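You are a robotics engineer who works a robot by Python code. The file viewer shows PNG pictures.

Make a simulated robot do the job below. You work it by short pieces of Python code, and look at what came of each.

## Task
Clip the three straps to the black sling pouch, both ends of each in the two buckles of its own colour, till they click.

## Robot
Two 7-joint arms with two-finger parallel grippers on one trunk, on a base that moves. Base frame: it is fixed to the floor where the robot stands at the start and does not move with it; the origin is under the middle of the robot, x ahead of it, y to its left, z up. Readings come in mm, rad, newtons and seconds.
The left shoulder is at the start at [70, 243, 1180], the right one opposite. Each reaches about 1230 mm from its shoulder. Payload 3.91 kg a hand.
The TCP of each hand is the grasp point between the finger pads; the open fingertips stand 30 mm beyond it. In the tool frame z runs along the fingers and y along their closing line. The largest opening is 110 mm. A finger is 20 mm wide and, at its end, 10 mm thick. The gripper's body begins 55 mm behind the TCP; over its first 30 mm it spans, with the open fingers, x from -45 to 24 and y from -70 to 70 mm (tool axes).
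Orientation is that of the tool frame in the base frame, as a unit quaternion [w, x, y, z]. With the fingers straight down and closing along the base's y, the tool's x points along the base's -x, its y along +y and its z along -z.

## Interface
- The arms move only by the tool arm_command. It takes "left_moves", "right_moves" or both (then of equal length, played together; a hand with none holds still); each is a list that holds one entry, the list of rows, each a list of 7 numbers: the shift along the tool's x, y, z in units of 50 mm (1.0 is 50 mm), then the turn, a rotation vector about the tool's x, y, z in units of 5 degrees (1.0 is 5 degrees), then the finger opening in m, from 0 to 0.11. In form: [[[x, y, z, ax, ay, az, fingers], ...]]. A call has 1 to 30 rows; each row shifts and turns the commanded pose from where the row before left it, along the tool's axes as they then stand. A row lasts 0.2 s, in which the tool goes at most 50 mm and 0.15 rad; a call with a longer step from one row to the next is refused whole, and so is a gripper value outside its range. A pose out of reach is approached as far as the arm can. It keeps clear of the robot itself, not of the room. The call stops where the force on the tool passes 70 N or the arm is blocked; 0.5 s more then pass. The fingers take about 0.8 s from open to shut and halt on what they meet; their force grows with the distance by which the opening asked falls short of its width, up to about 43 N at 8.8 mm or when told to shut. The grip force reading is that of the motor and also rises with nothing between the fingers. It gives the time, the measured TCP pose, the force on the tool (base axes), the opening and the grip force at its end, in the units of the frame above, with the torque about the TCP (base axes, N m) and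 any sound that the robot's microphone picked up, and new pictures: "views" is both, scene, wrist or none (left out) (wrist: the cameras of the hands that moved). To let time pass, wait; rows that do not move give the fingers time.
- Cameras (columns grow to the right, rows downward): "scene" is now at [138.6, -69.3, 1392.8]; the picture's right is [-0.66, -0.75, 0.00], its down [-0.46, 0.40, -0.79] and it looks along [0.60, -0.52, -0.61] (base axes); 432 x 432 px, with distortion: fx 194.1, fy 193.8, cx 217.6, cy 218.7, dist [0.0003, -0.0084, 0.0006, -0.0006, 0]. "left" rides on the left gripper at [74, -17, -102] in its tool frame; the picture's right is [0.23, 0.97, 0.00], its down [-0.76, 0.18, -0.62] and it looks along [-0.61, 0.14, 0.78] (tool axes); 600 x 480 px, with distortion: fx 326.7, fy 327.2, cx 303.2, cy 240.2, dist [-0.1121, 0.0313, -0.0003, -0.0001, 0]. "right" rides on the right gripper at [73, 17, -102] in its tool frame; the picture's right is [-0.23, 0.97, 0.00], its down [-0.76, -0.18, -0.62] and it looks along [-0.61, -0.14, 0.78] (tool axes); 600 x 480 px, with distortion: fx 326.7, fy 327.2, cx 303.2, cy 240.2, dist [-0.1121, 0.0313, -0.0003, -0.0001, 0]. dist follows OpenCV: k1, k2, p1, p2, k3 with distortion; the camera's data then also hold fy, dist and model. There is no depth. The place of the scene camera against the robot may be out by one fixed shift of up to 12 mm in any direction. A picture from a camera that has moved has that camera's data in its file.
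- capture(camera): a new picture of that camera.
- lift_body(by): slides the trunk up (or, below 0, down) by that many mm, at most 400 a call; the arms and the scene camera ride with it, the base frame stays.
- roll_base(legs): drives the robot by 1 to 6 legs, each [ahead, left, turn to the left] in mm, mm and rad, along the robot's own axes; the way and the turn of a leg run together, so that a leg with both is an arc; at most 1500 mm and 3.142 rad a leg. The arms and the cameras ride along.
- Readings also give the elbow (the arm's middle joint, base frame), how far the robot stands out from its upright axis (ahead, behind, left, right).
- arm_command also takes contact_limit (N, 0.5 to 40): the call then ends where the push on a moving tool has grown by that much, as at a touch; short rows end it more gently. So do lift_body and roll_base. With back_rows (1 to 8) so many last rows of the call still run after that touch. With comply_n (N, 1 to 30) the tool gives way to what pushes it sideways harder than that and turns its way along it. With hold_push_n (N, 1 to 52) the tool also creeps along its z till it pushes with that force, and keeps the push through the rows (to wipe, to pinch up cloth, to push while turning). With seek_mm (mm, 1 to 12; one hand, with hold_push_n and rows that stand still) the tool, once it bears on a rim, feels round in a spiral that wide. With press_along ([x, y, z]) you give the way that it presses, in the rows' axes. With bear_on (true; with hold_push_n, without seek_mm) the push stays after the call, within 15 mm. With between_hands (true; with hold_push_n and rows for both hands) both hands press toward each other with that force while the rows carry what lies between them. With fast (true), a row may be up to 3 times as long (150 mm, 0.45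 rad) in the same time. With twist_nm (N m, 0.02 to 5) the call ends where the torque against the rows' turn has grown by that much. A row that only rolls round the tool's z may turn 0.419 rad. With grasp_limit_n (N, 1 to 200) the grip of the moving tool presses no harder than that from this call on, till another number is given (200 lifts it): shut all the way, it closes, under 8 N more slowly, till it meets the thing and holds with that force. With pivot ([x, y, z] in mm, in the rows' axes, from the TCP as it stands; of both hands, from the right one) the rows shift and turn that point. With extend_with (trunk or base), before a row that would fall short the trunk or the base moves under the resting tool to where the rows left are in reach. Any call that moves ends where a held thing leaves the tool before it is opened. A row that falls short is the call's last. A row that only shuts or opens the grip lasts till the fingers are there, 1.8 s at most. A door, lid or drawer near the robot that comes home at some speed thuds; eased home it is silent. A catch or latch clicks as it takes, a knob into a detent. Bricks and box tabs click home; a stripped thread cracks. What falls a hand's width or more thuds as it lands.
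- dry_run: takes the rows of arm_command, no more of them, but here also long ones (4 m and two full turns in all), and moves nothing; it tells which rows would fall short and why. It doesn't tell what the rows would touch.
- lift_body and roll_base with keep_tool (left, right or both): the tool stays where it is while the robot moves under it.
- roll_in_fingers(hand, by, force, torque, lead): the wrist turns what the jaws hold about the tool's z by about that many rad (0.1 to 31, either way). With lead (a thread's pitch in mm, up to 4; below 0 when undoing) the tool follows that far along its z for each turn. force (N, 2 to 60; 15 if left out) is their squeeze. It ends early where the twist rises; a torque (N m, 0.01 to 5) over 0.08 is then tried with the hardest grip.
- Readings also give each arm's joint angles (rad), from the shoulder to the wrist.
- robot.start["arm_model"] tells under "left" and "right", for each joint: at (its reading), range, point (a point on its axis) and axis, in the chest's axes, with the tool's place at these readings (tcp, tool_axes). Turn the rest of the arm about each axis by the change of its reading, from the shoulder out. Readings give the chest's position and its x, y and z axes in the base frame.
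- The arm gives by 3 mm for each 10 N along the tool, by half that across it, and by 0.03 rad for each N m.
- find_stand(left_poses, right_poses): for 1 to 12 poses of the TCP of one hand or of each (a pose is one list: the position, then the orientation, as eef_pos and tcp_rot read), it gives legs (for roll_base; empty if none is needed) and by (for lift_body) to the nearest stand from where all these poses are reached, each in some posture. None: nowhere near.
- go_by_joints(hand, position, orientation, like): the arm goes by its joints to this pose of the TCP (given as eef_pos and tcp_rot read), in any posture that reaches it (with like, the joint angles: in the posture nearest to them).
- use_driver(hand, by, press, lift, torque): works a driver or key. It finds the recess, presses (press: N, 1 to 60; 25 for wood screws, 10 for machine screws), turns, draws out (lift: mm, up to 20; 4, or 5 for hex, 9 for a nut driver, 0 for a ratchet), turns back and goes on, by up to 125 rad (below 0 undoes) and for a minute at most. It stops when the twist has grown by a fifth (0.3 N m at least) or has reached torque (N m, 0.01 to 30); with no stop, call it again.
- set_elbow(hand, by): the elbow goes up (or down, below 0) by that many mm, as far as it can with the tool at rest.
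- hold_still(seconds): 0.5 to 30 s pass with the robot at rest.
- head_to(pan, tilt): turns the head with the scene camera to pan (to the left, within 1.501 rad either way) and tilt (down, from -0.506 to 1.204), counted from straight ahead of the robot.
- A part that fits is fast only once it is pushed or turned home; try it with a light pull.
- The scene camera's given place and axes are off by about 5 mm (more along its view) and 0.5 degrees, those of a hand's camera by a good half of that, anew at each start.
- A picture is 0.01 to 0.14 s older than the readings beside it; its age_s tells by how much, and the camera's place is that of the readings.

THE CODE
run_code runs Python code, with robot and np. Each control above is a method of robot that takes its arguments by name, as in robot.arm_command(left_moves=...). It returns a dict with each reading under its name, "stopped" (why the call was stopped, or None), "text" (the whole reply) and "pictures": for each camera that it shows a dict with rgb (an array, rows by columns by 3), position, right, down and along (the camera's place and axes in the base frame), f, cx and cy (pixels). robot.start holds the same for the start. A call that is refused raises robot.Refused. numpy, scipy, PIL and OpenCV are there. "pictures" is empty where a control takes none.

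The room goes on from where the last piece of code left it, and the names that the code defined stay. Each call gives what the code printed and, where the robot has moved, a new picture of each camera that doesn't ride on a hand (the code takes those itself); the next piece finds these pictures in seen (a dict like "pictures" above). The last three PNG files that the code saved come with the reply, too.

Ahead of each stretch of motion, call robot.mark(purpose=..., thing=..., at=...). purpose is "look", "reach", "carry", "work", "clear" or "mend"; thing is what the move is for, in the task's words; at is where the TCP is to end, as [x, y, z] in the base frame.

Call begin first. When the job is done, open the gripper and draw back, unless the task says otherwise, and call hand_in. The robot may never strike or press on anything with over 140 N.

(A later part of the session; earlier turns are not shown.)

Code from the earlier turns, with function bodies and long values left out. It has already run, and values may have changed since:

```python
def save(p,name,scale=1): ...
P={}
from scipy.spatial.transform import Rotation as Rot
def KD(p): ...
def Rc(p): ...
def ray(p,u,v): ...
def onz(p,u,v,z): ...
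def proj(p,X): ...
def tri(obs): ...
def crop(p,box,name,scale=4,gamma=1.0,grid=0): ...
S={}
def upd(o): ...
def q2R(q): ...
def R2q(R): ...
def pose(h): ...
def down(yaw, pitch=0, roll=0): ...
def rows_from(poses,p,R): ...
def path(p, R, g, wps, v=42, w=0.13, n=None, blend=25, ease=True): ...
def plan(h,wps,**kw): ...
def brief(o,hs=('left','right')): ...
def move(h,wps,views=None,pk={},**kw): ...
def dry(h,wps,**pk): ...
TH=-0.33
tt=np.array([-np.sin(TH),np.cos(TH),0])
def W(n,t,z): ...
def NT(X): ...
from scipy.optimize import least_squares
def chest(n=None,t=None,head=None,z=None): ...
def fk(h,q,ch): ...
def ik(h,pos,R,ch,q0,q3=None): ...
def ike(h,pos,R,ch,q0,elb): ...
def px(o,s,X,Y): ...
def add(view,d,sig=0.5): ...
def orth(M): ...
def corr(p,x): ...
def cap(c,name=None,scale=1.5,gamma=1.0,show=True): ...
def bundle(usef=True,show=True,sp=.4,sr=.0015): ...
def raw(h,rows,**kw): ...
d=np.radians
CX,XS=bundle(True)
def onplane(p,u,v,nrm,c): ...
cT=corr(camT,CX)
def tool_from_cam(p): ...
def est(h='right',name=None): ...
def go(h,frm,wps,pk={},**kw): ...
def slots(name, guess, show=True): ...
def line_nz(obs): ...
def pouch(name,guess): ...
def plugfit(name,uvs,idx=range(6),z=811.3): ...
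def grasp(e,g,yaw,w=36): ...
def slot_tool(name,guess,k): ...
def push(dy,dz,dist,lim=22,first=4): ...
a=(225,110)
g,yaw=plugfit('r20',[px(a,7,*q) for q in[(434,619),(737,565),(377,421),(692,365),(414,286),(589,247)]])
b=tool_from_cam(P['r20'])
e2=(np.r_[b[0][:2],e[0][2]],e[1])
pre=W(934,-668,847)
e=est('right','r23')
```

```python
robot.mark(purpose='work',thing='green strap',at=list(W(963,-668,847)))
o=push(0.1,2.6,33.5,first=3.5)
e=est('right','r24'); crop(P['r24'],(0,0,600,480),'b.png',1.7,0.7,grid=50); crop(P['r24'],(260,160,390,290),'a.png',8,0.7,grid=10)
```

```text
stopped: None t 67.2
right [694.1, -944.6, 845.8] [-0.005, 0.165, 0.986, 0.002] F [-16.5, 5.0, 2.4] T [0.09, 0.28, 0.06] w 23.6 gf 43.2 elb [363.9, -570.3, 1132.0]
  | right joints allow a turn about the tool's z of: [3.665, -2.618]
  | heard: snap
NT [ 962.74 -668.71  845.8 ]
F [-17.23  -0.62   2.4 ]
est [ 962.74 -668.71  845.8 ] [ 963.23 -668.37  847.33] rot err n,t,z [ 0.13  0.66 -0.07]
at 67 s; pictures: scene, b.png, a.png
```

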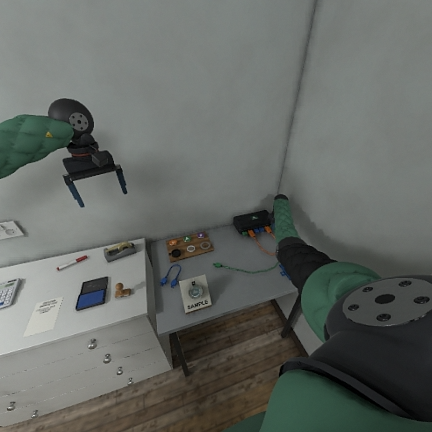

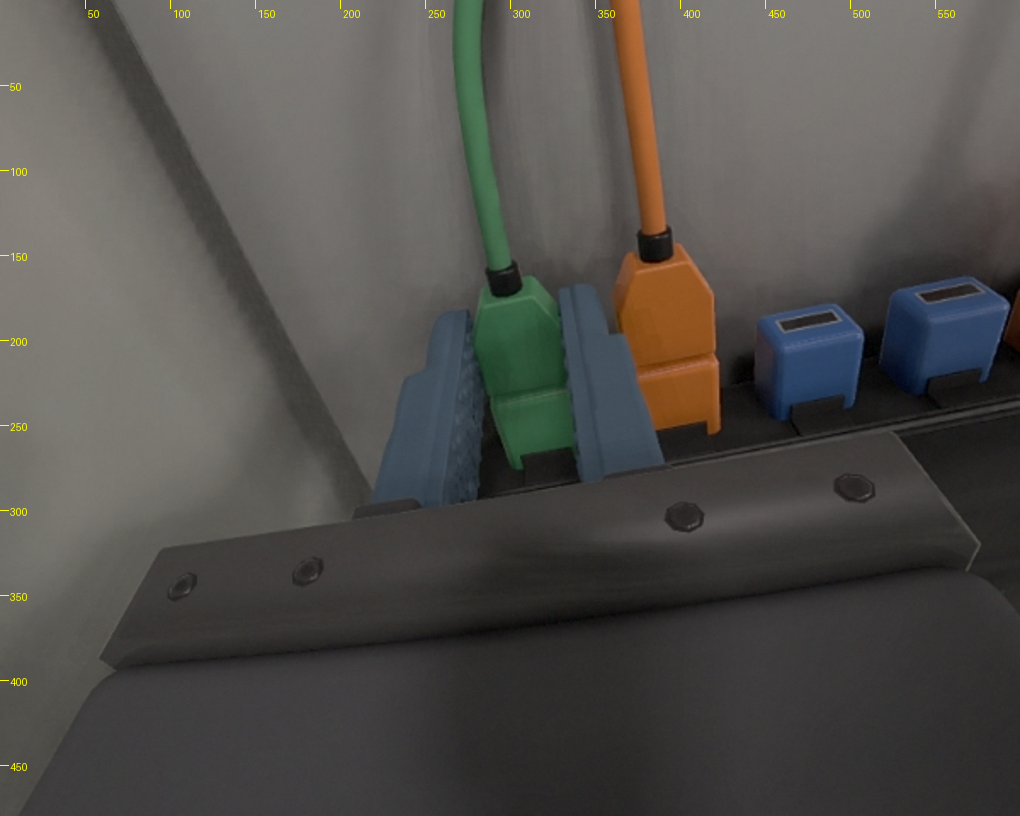

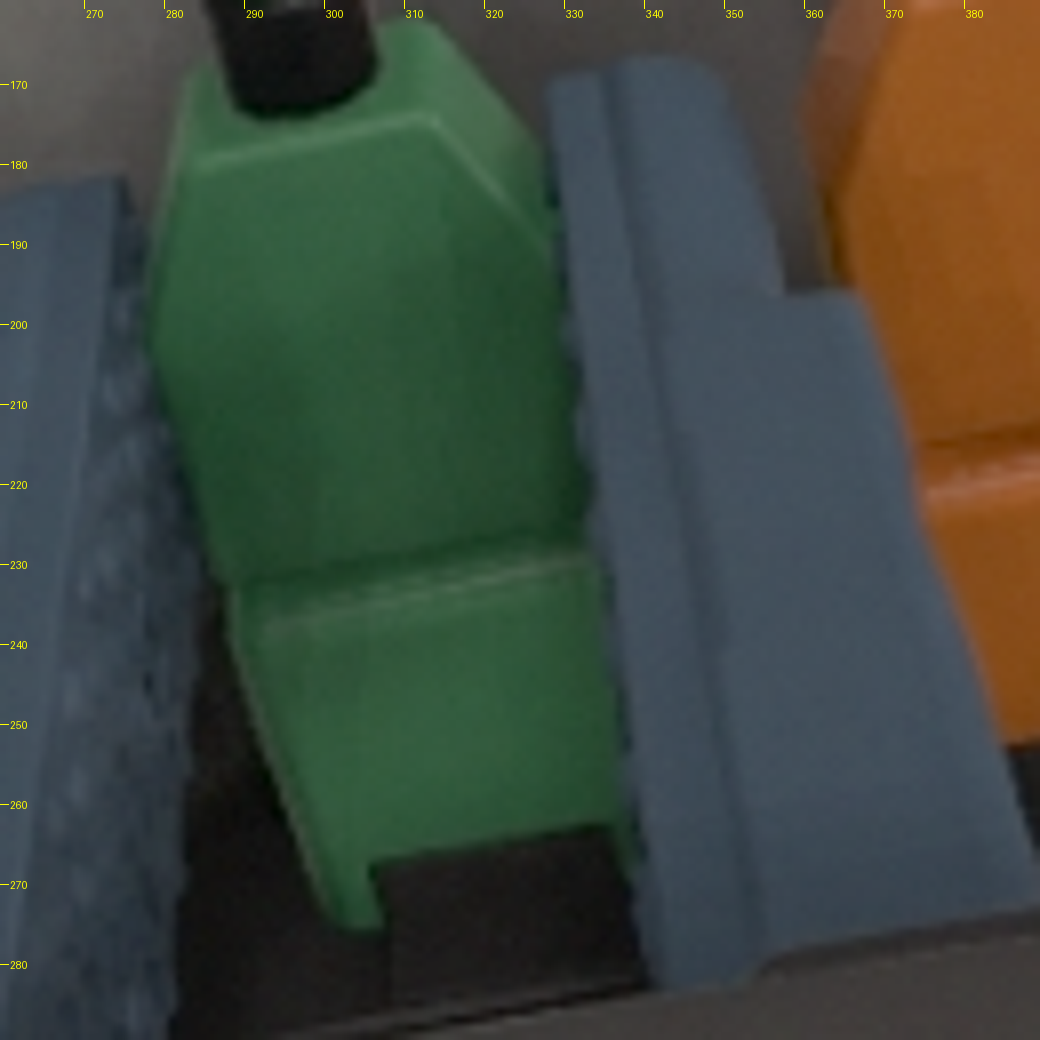

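```python
o=raw('right',[[3.3/50,0,0,0,0,0,0]]*2)
e=est('right','r25'); crop(P['r25'],(260,160,390,290),'a.png',5,0.7,grid=10)
pouch('r25',dict(b1=(475,189),b2=(557,171)))
s7=P['s7']
for k,a_,b_ in[('a',(158,238),(175,548)),('b',(189.5,230.5),(333,507)),('c',(199,267),(373,685)),('d',(167,277.5),(215,737)),('blue1',(140,246.5),(82,547)),('gB',(205,227),(407,449))]:
    X,er=tri([(P['scene'],*a_),(s7,*px((150,190),6,*b_))]); print(k,NT(X),er)
crop(P['l2'],(100,0,250,125),'b.png',8,0.7,grid=10)
sc=cap('scene','s8',show=False); crop(sc,(150,190,340,340),'c.png',6,0.8,grid=20)
```

```text
stopped: None t 67.9
right [693.9, -944.2, 845.5] [0.0, 0.166, 0.986, 0.0] F [-2.5, -1.4, 3.4] T [-0.04, -0.01, -0.03] w 23.6 gf 43.3 elb [356.1, -567.9, 1118.1]
  | right joints allow a turn about the tool's z of: [3.665, -2.618]
NT [ 962.42 -668.4   845.5 ]
est [ 962.42 -668.4   845.5 ] [ 961.8  -668.25  845.75] rot err n,t,z [ 0.04  0.05 -0.16]
pouch mid [ 972.95 -568.86] scaled [ 973.65 -568.22] z 821.8 angle 0.4 res 0.0
a [687.55 -15.78 926.23] [0.7, 0.7]
b [ 688.58 -131.51  922.99] [2.1, 2.1]
c [ 605.26 -135.26  809.39] [2.5, 2.5]
d [600.47 -15.34 814.18] [1.1, 1.1]
blue1 [796.49  60.06 810.15] [1.0, 1.0]
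gB [ 800.89 -227.13  821.73] [2.3, 2.3]
at 68 s; pictures: scene, a.png, b.png, c.png
```

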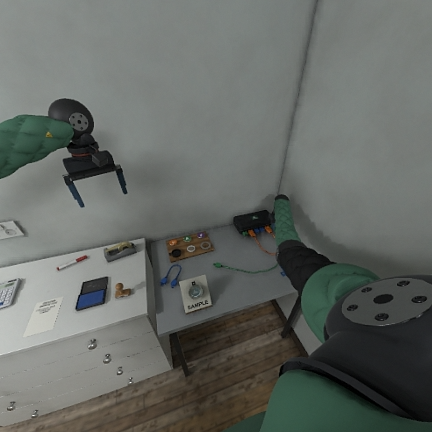

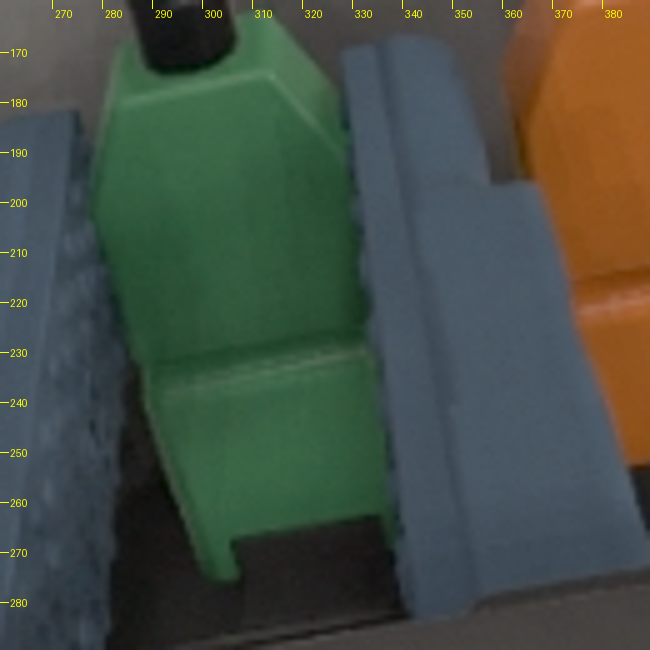

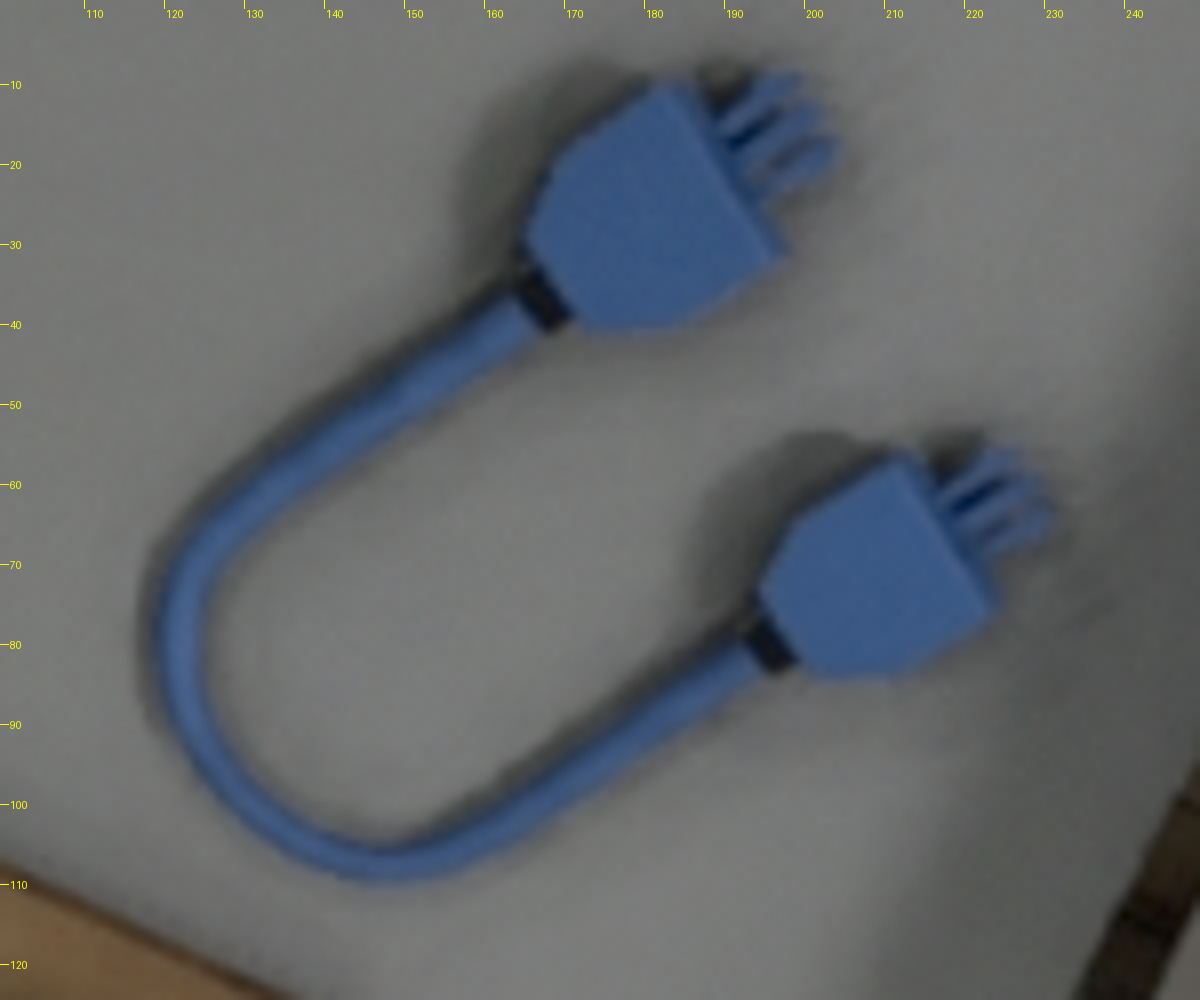

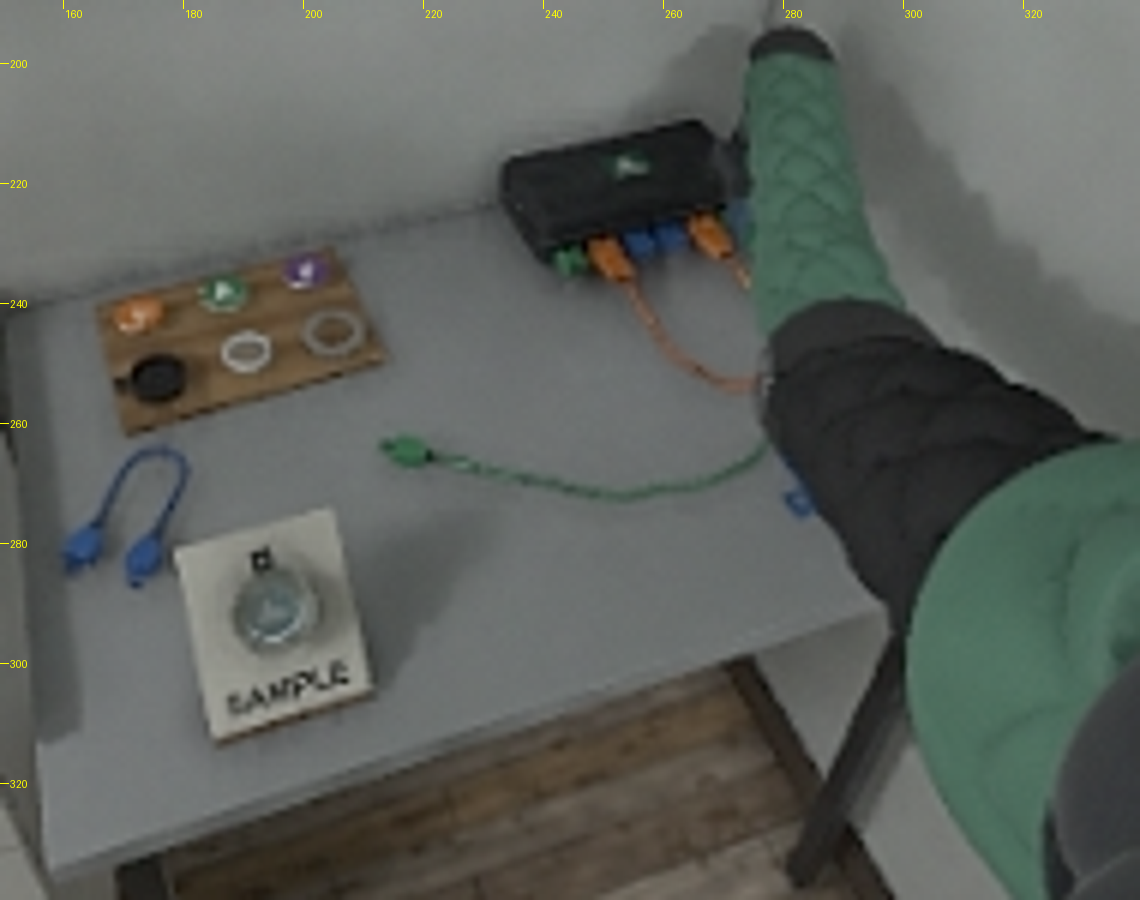

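```python
o=raw('right',[[2.0/50,0,-0.4/50,0,0,0,0]]*2)
e=est('right','r26'); crop(P['r26'],(260,160,390,290),'a.png',5,0.7,grid=10)
pouch('r26',dict(b1=(475,189),b2=(557,171)))
CXs=CX; CX=np.zeros(6)
gb,yb=plugfit('l2',[px((100,0),8,*q) for q in[(984,603),(897,457),(890,680),(800,515),(810,672),(762,590)]])
gb2,yb2=plugfit('l2',[px((100,0),8,*q) for q in[(775,255),(665,88),(680,328),(558,160),(585,330),(527,240)]])
CX=CXs
hv=gb+[0,0,60]
wpsB=[(e[0]+[0,0,32],down(TH),30),(W(915,-620,915),down(TH+d(8)),36),(W(850,-300,955),down(TH+d(70)),42),(W(822,20,945),down(yb-d(8)),44),(hv,down(yb),44)]
rows=rows_from(path(e[0],e[1],30,wpsB,v=46,w=0.135),e[0],e[1]); print(len(rows)); print(robot.dry_run(right_moves=[rows])['text'])
```

```text
stopped: None t 68.6
right [689.5, -943.1, 845.6] [0.0, 0.166, 0.986, 0.001] F [2.0, 0.8, 0.1] T [0.0, 0.0, -0.05] w 23.6 gf 43.1 elb [357.1, -564.3, 1114.1]
  | right joints allow a turn about the tool's z of: [3.665, -2.618]
NT [ 957.9  -668.78  845.6 ]
est [ 957.9  -668.78  845.6 ] [ 957.91 -667.19  845.99] rot err n,t,z [ 0.13 -0.   -0.15]
pouch mid [ 969.16 -568.01] scaled [ 974.01 -563.65] z 815.8 angle 6.54 res 0.0
grasp [809.03  58.83 831.  ] yaw 148.45 scale 0.996 res [1.61 0.47 1.43 0.64 0.41 0.31]
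grasp [782.17  13.33 831.  ] yaw 150.27 scale 1.012 res [0.55 0.86 0.78 0.66 0.82 0.24]
23
every row is in reach
at 69 s; pictures: scene, a.png
```

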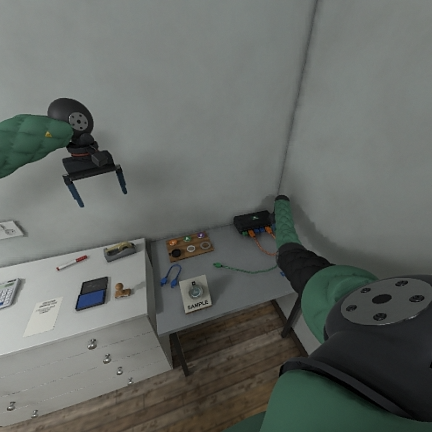

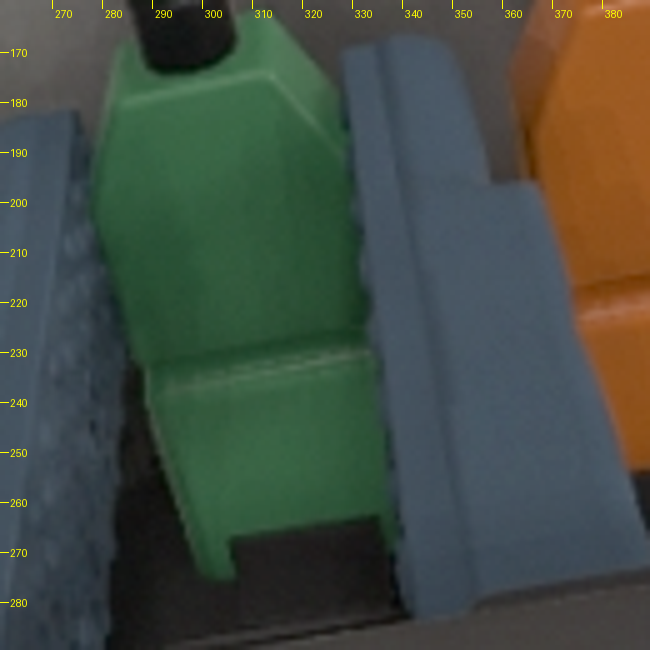

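```python
robot.mark(purpose='clear',thing='green strap',at=list(e[0]+[0,0,32]))
o=raw('right',[[0,0,0,0,0,0,0.030]])
robot.mark(purpose='reach',thing='blue strap',at=list(hv))
e=est('right')
o=go('right',e,wpsB,pk=dict(v=46,w=0.135))
print(S['right_joint angles'],NT(np.array(S['right_elbow'])))
e=est('right','r27'); crop(P['r27'],(0,0,600,480),'b.png',1.7,0.7,grid=50); crop(P['r27'],(235,90,385,230),'a.png',7,0.7,grid=10)
sc=cap('scene','s9',show=False); crop(sc,(120,170,340,340),'c.png',5,0.8,grid=20)
```

```text
stopped: None t 69.8
right [688.4, -943.3, 845.9] [0.0, 0.166, 0.986, 0.001] F [0.0, -0.5, -0.5] T [0.0, 0.02, 0.02] w 30.0 gf 0.1 elb [352.6, -564.8, 1115.5]
  | right joints allow a turn about the tool's z of: [3.665, -2.618]
NT [ 956.93 -669.33  845.9 ]
est [ 956.93 -669.33  845.9 ] [ 957.73 -668.55  846.59] rot err n,t,z [ 0.14  0.07 -0.12]
stopped: None t 74.8
right [782.6, -207.0, 887.1] [0.0, 0.905, -0.424, 0.002] F [-0.3, -0.4, -0.1] T [0.03, 0.0, -0.02] w 42.7 gf 0.0 elb [312.5, -360.6, 971.7]
  | right joints allow a turn about the tool's z of: [1.92, -1.396]
NT [807.45  57.77 887.1 ]
[0.401, 0.239, -0.342, 1.571, 0.354, -1.859, -1.918] [ 412.49 -239.88  971.7 ]
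est [807.45  57.77 887.1 ] [806.14  59.07 888.37] rot err n,t,z [ -0.35  -0.04 148.74]
at 75 s; pictures: scene, b.png, a.png, c.png
```

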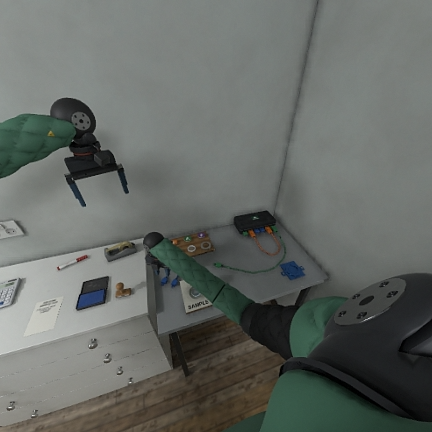

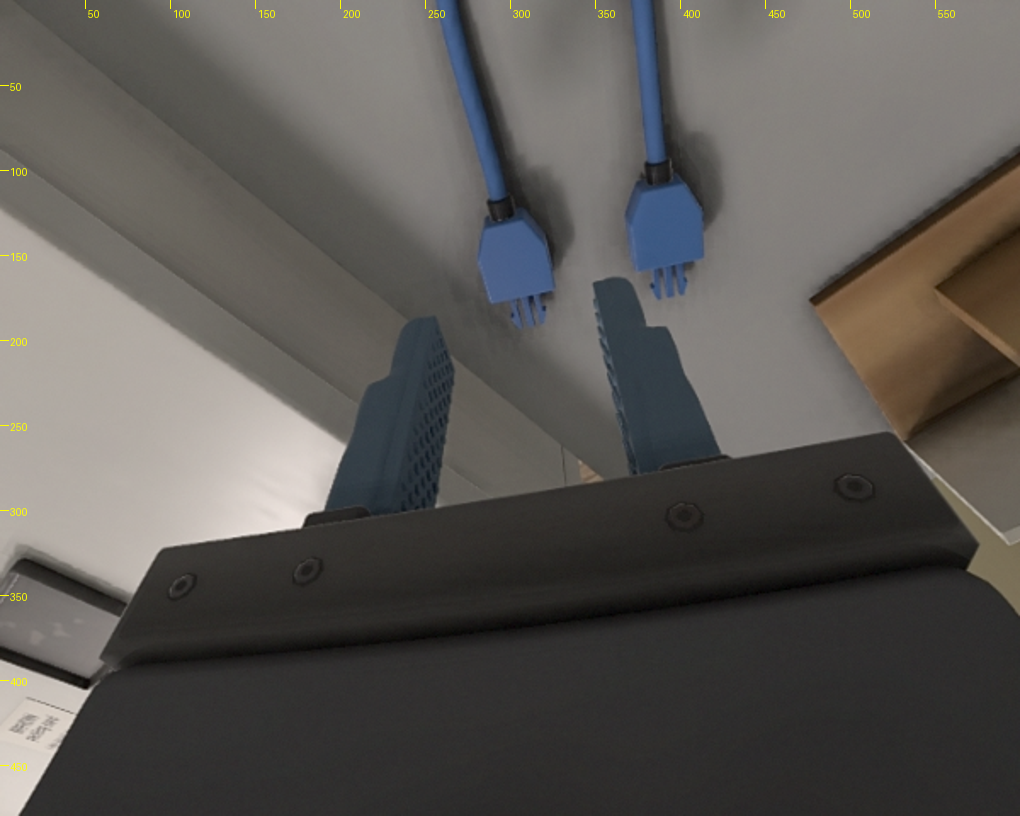

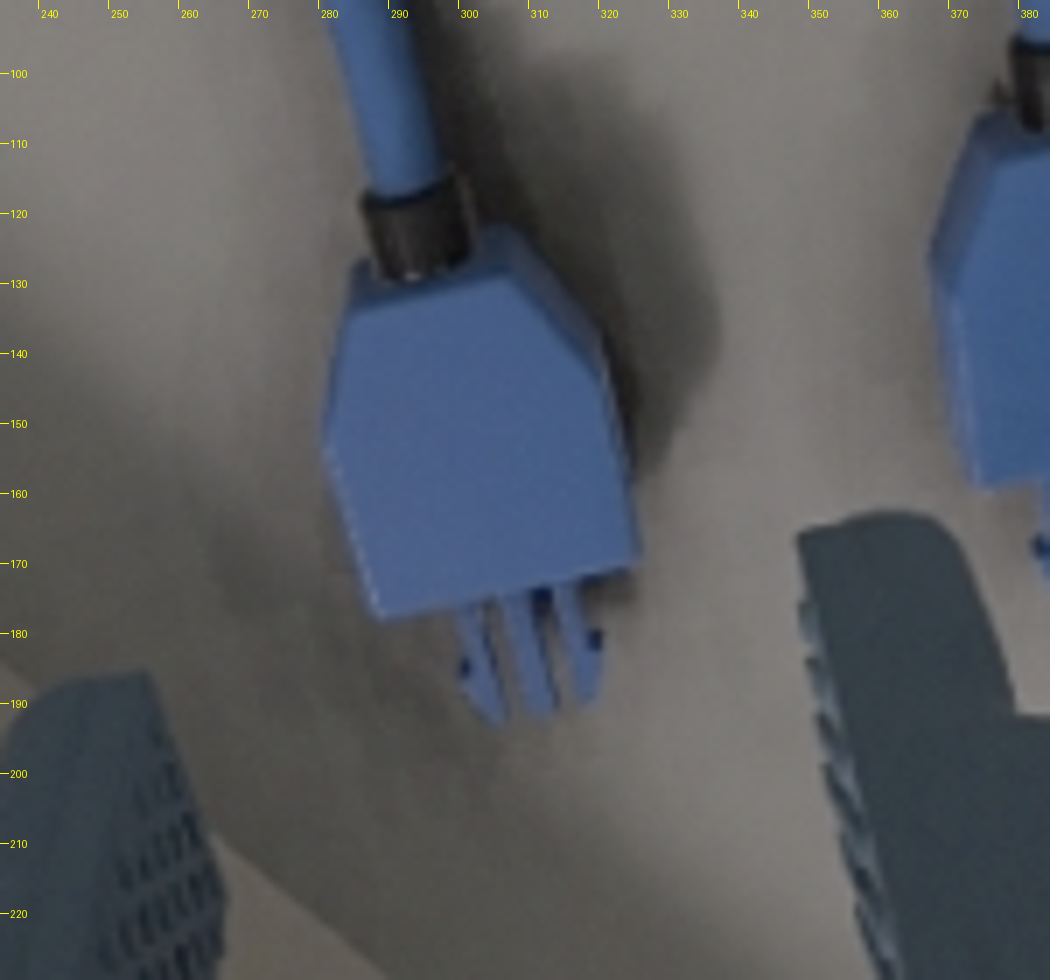

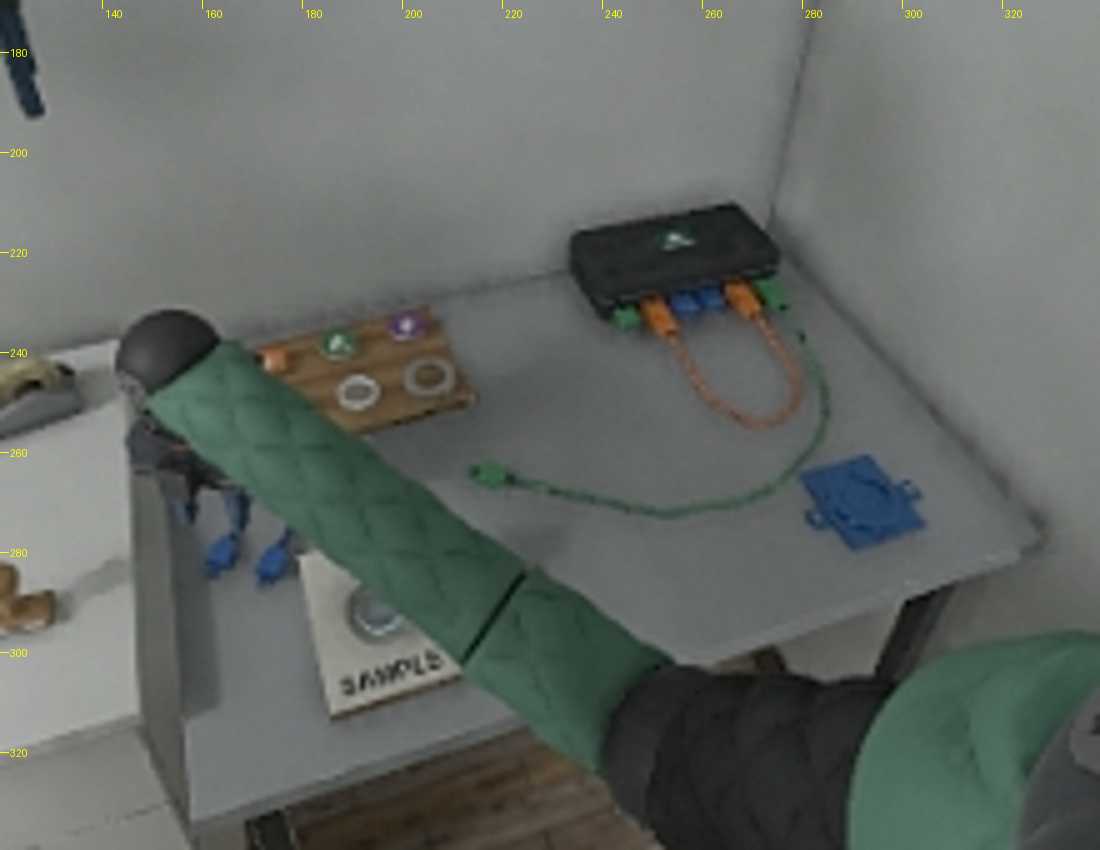

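```python
p=corr(P['r27'],CX)
base=NT(onz(p,812/1.7,300/1.7,808)); print('card base corner',base,'card top',NT(onplane(p,1008/1.7,541/1.7,tt,-15)),NT(tri([(p,1008/1.7,541/1.7),(P['s7'],*px((150,190),6,175,548))])[0]))
print('chest edge',NT(onz(p,100/1.7,280/1.7,852)))
a=(235,90)
g,yaw=plugfit('r27',[px(a,7,*q) for q in[(376,621),(641,562),(326,443),(596,376),(352,316),(508,273)]])
```

```text
card base corner [715.94 -11.46 808.  ] card top [657.41 -15.   894.41] [696.38 -13.34 913.73]
chest edge [904.19 137.65 852.  ]
grasp [807.68  60.41 831.  ] yaw 149.5 scale 1.002 res [0.16 0.21 0.24 0.39 0.25 0.25]
at 75 s; pictures: none, as the robot has not moved
```

```python
robot.mark(purpose='reach',thing='blue strap',at=list(g))
o=go('right',e,[(g+[0,0,25],down(yaw),39),(g,down(yaw),36)],pk=dict(v=10),contact_limit=5)
print(NT(np.array(S['right_elbow'])))
e=est('right','r28'); crop(P['r28'],(225,135,395,275),'a.png',7,0.7,grid=10)
```

```text
stopped: None t 77.6
right [784.5, -204.1, 830.3] [0.0, 0.907, -0.421, 0.0] F [-0.5, 0.3, 0.3] T [0.01, 0.01, -0.02] w 36.8 gf 0.0 elb [301.7, -353.7, 968.5]
  | right joints allow a turn about the tool's z of: [1.92, -1.396]
NT [808.31  61.12 830.3 ]
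[ 400.03 -236.85  968.5 ]
est [808.31  61.12 830.3 ] [805.46  62.98 832.85] rot err n,t,z [ -0.06   0.04 149.15]
at 78 s; pictures: scene, a.png
```

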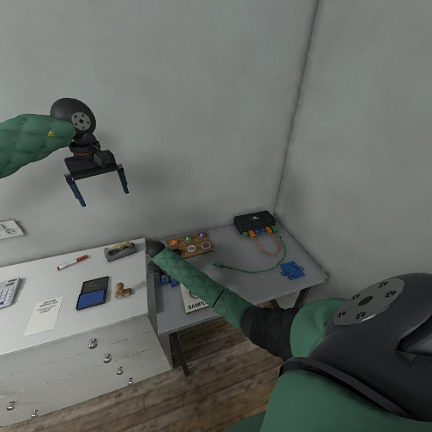

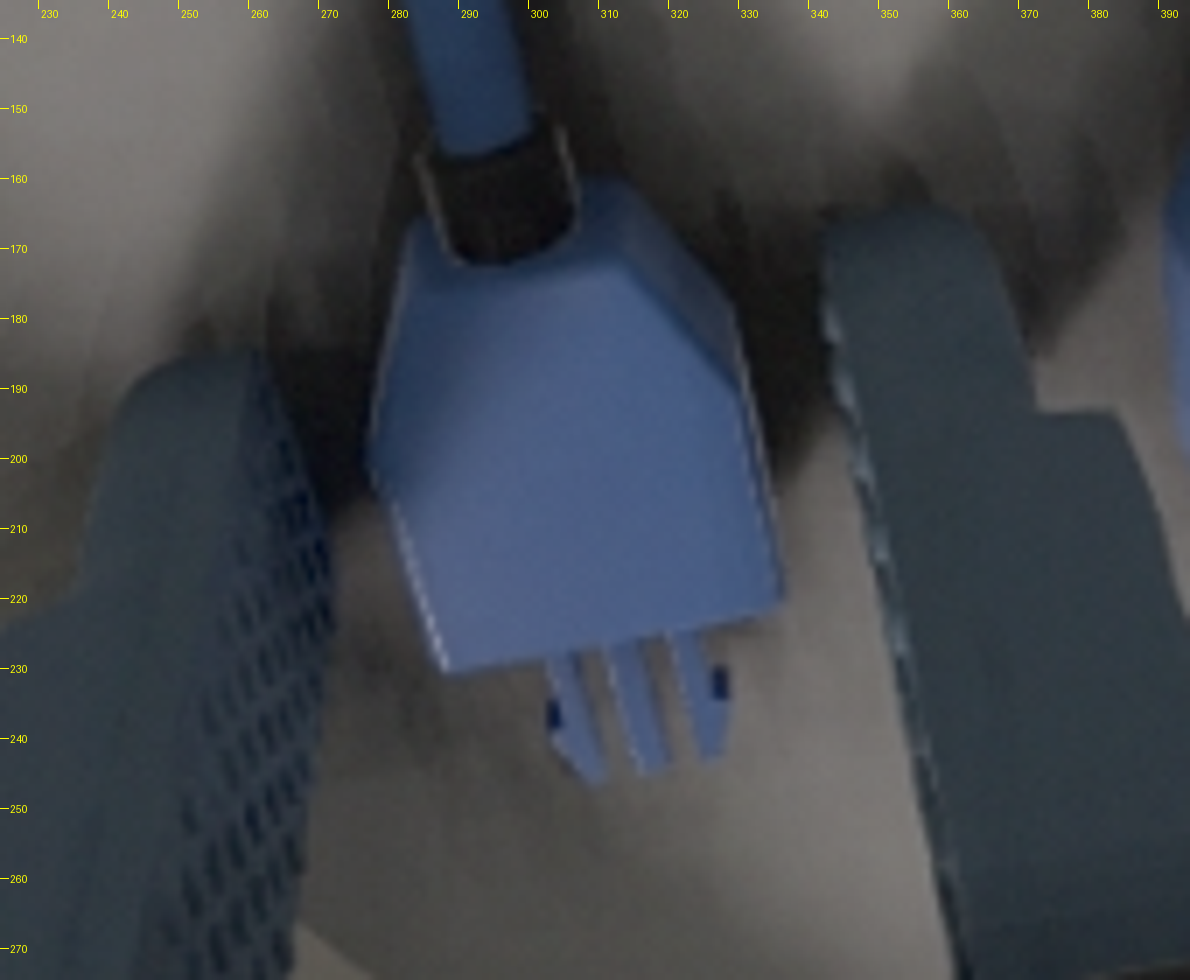

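```python
o=raw('right',[[2.0/50,0,0,0,0,0,0.032],[0,0,0,0,0,0,0.032],[0,0,0,0,0,0,0.0]])
e=est('right','r29'); crop(P['r29'],(260,160,390,290),'a.png',6,0.7,grid=10)
up=W(835,-40,1040)
robot.mark(purpose='carry',thing='blue strap',at=list(up))
wps=[(e[0]+W(0,-3,40),down(yaw),0),(W(812,25,970),down(yaw-d(15)),0),(up,down(TH+d(105)),0)]
rows=rows_from(path(e[0],e[1],0,wps,v=26,w=0.11),e[0],e[1]); t_=robot.dry_run(right_moves=[rows])['text']; print(t_)
if 'every row' in t_ and 22<S['right_grip_width']<26:
    o=raw('right',rows); print(S['right_joint angles'],NT(np.array(S['right_elbow'])))
    e=est('right','r30'); crop(P['r30'],(0,0,600,480),'b.png',1.7,0.7,grid=50)
    sc=cap('scene','s10',show=False); crop(sc,(120,170,300,320),'c.png',6,0.8,grid=20)
```

```text
stopped: None t 78.5
right [785.1, -206.2, 831.9] [0.0, 0.907, -0.421, -0.002] F [0.1, 0.5, 0.8] T [0.01, 0.01, 0.0] w 23.8 gf 43.0 elb [301.5, -356.6, 966.2]
  | right joints allow a turn about the tool's z of: [1.92, -1.396]
NT [809.56  59.33 831.9 ]
est [809.56  59.33 831.9 ] [809.1   60.64 831.49] rot err n,t,z [  0.18   0.09 149.14]
every row is in reach
stopped: None t 81.3
right [777.6, -308.5, 1039.2] [0.0, -0.684, 0.729, -0.001] F [0.2, 0.0, -0.5] T [-0.01, 0.02, 0.01] w 23.8 gf 43.1 elb [338.6, -487.2, 1043.6]
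  | right joints allow a turn about the tool's z of: [4.014, -2.269]
NT [ 835.61  -39.88 1039.2 ]
[0.52, 0.492, -0.367, 1.745, 0.668, -2.023, -1.056] [ 478.2  -351.19 1043.6 ]
est [ 835.61  -39.88 1039.2 ] [ 832.41  -38.25 1039.95] rot err n,t,z [ -0.15   0.   105.3 ]
at 82 s; pictures: scene, a.png, b.png, c.png
```

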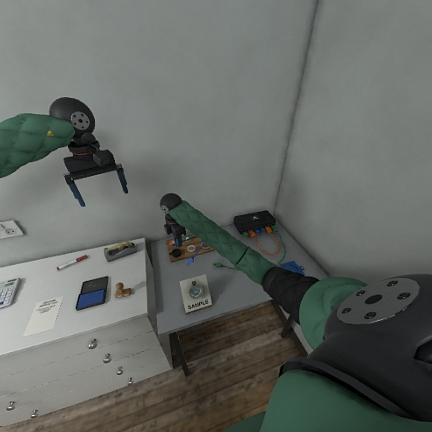

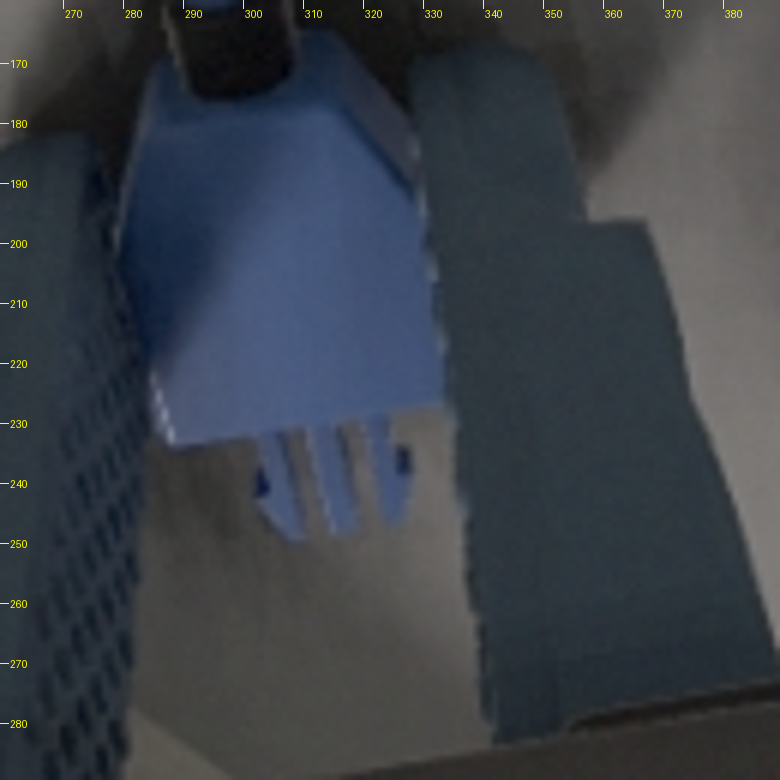

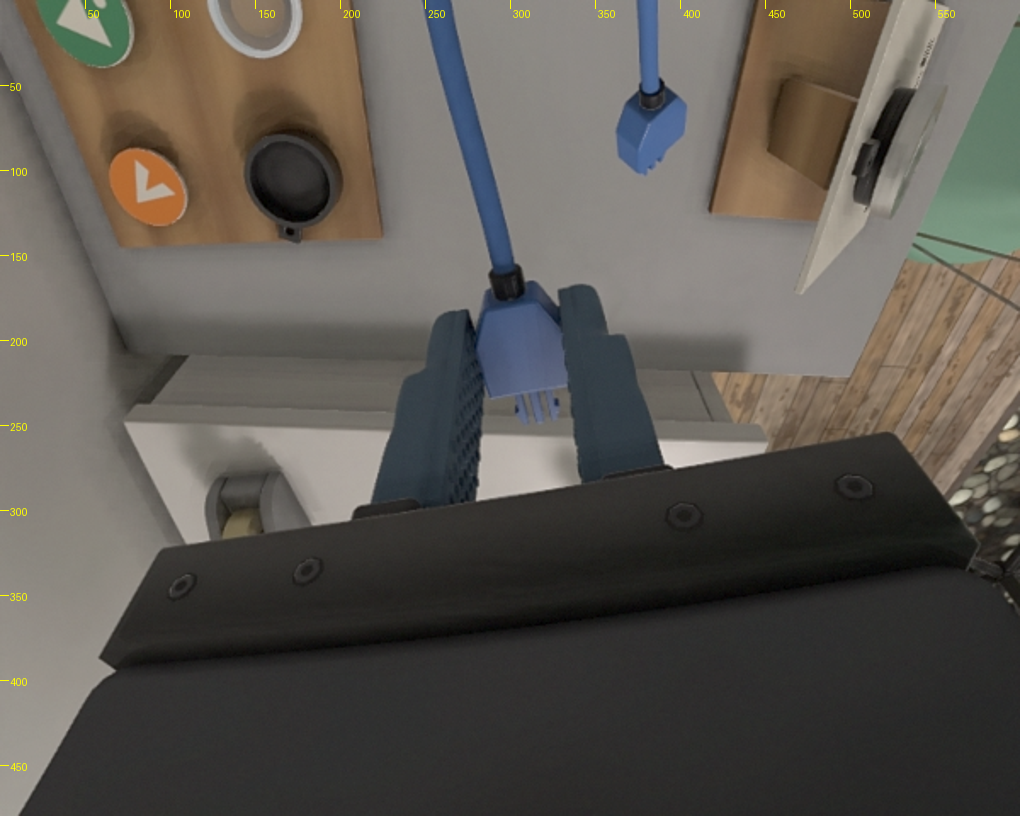

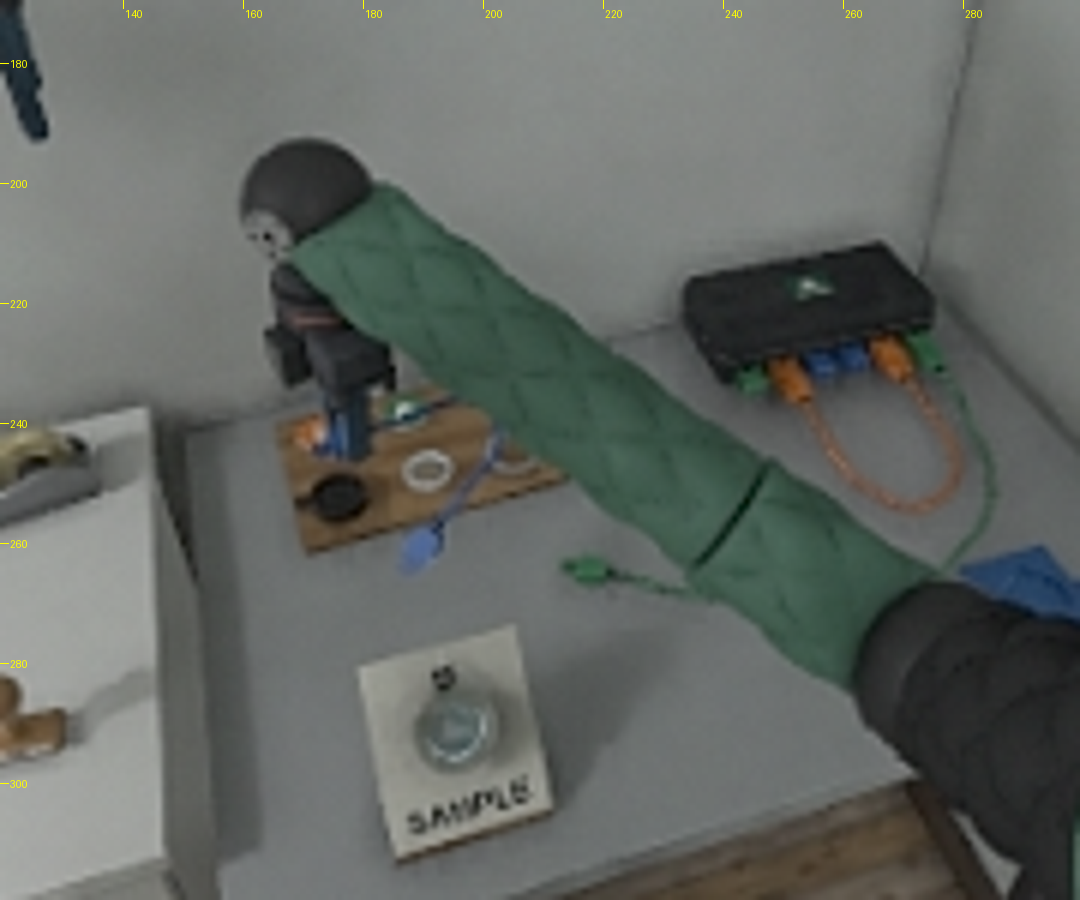

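```python
crop(P['r30'],(345,35,425,115),'a.png',11,0.7,grid=10)
X,er=tri([(corr(P['r30'],CX),383,76),(P['s10'],*px((120,170),6,422,545))]); pT,RT=tool_from_cam(P['r30']); print(NT(X),er,RT.inv().apply(X-pT))
p=cap('left','l4',1.8,0.7)
```

```text
[783.96 -80.39 927.3 ] [2.3, 2.3] [ 27.57  58.   112.65]
at 82 s; pictures: a.png, l4.png
```

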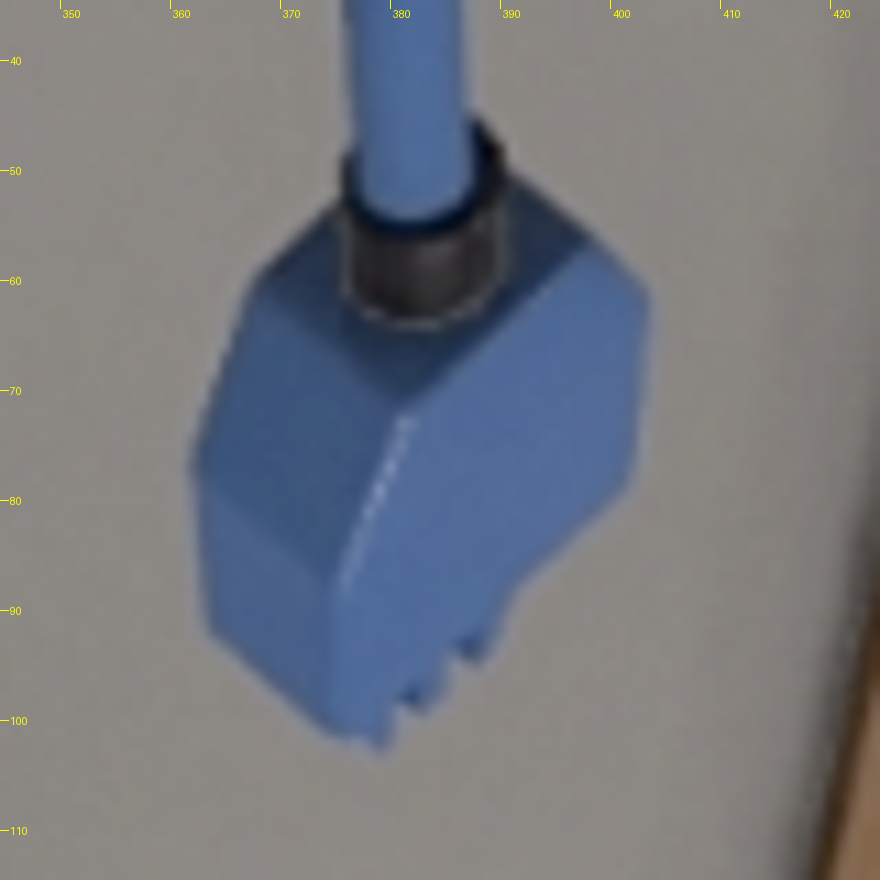

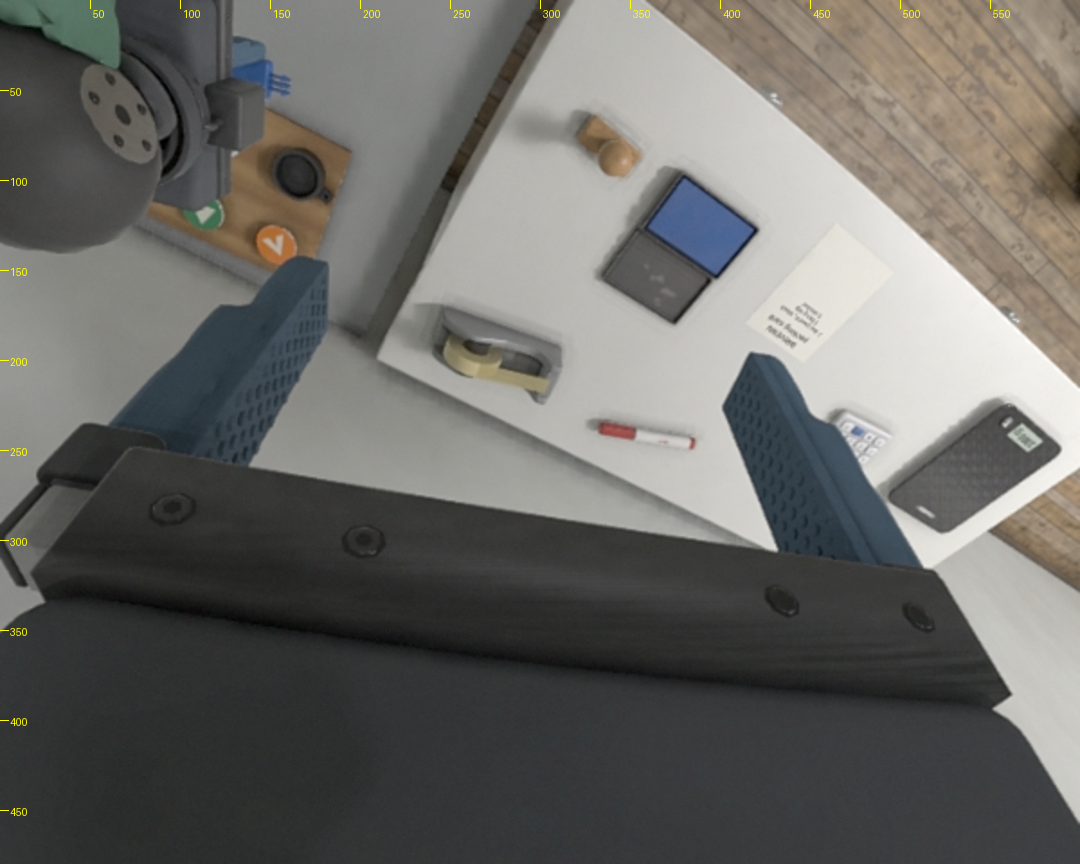

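```python
M3=dict(FR=(0,-12.2,6),FL=(0,12.2,6),SR=(-17.3,-12.1,6),SL=(-17.3,12.1,6),RR=(-27.9,-6.6,6),RL=(-27.9,6.6,6),tip=(15,0,2))
for k in list(M3)[:6]: M3[k+'b']=(M3[k][0],M3[k][1],-6)
def pnp(name,obs,X0,eul0=(0,0,0)):
    p=corr(P[name],CX); pT,RT=tool_from_cam(P[name]); M=np.array([M3[k] for k in obs]); uv=np.array(list(obs.values()))
    y0=np.arctan2(*RT.apply([-1,0,0])[[1,0]])
    def f(x): return (proj(p,x[:3]+Rot.from_euler('ZYX',x[3:]+[y0,0,0]).apply(M))-uv).ravel()
    r=least_squares(f,np.r_[X0,np.radians(eul0)]); R=Rot.from_euler('ZYX',r.x[3:]+[y0,0,0])
    C=np.sqrt(np.diag(np.linalg.inv(r.jac.T@r.jac)))*0.4
    print('front face',NT(r.x[:3]),'in tool',RT.inv().apply(r.x[:3]-pT),'tip in tool',RT.inv().apply(r.x[:3]+R.apply([15,0,0])-pT),'yaw(rel hand),pitch(down),roll(left up)',np.degrees(r.x[3:]),'sd',C[:3],np.degrees(C[3:]),'res',np.abs(r.fun).max().round(2))
    return r.x[:3],R
a=(345,35)
F_,R_=pnp('r30',{k:px(a,11,*v) for k,v in dict(RR=(400,408),RL=(592,238),SR=(340,600),SL=(652,300),FR=(335,735),FL=(632,485),RRb=(258,272),SRb=(190,465),FRb=(210,628),tip=(420,712)).items()},X,(0,45,-30))
```

```text
front face [781.67 -70.43 916.78] in tool [ 17.33  57.59 123.15] tip in tool [  6.36  58.26 133.35] yaw(rel hand),pitch(down),roll(left up) [  3.4   43.   -29.68] sd [0.25 0.42 1.44] [0.43 0.41 0.63] res 1.26
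at 82 s; pictures: none, as the robot has not moved
```

```python
tg=W(983,-568,992)
robot.mark(purpose='carry',thing='blue strap',at=list(W(940,-588,847)))
wps=[(W(880,-300,1015),down(TH+d(48)),0),(W(950,-520,1002),down(TH+d(5)),0),(tg,down(TH),0)]
rows=rows_from(path(e[0],e[1],0,wps,v=32,w=0.1),e[0],e[1]); t_=robot.dry_run(right_moves=[rows])['text']; print(len(rows),t_)
if 'every row' in t_:
    o=raw('right',rows); print(S['right_joint angles'],NT(np.array(S['right_elbow'])))
    e=est('right','r31'); crop(P['r31'],(0,0,600,480),'b.png',1.7,0.7,grid=50); crop(P['r31'],(250,20,450,180),'a.png',6,0.7,grid=10)
```

```text
21 every row is in reach
stopped: None t 86.4
right [745.4, -856.4, 993.1] [0.001, 0.165, 0.986, 0.001] F [1.3, -0.3, -0.3] T [0.01, -0.04, 0.0] w 23.6 gf 43.4 elb [267.9, -675.8, 1185.1]
  | right joints allow a turn about the tool's z of: [3.665, -2.967]
NT [ 982.69 -568.65  993.1 ]
[0.532, 0.942, -0.199, 1.059, 0.901, -1.625, 0.031] [ 472.43 -552.52 1185.1 ]
est [ 982.69 -568.65  993.1 ] [ 983.76 -567.99  992.68] rot err n,t,z [ 0.07 -0.04 -0.05]
at 86 s; pictures: scene, b.png, a.png
```

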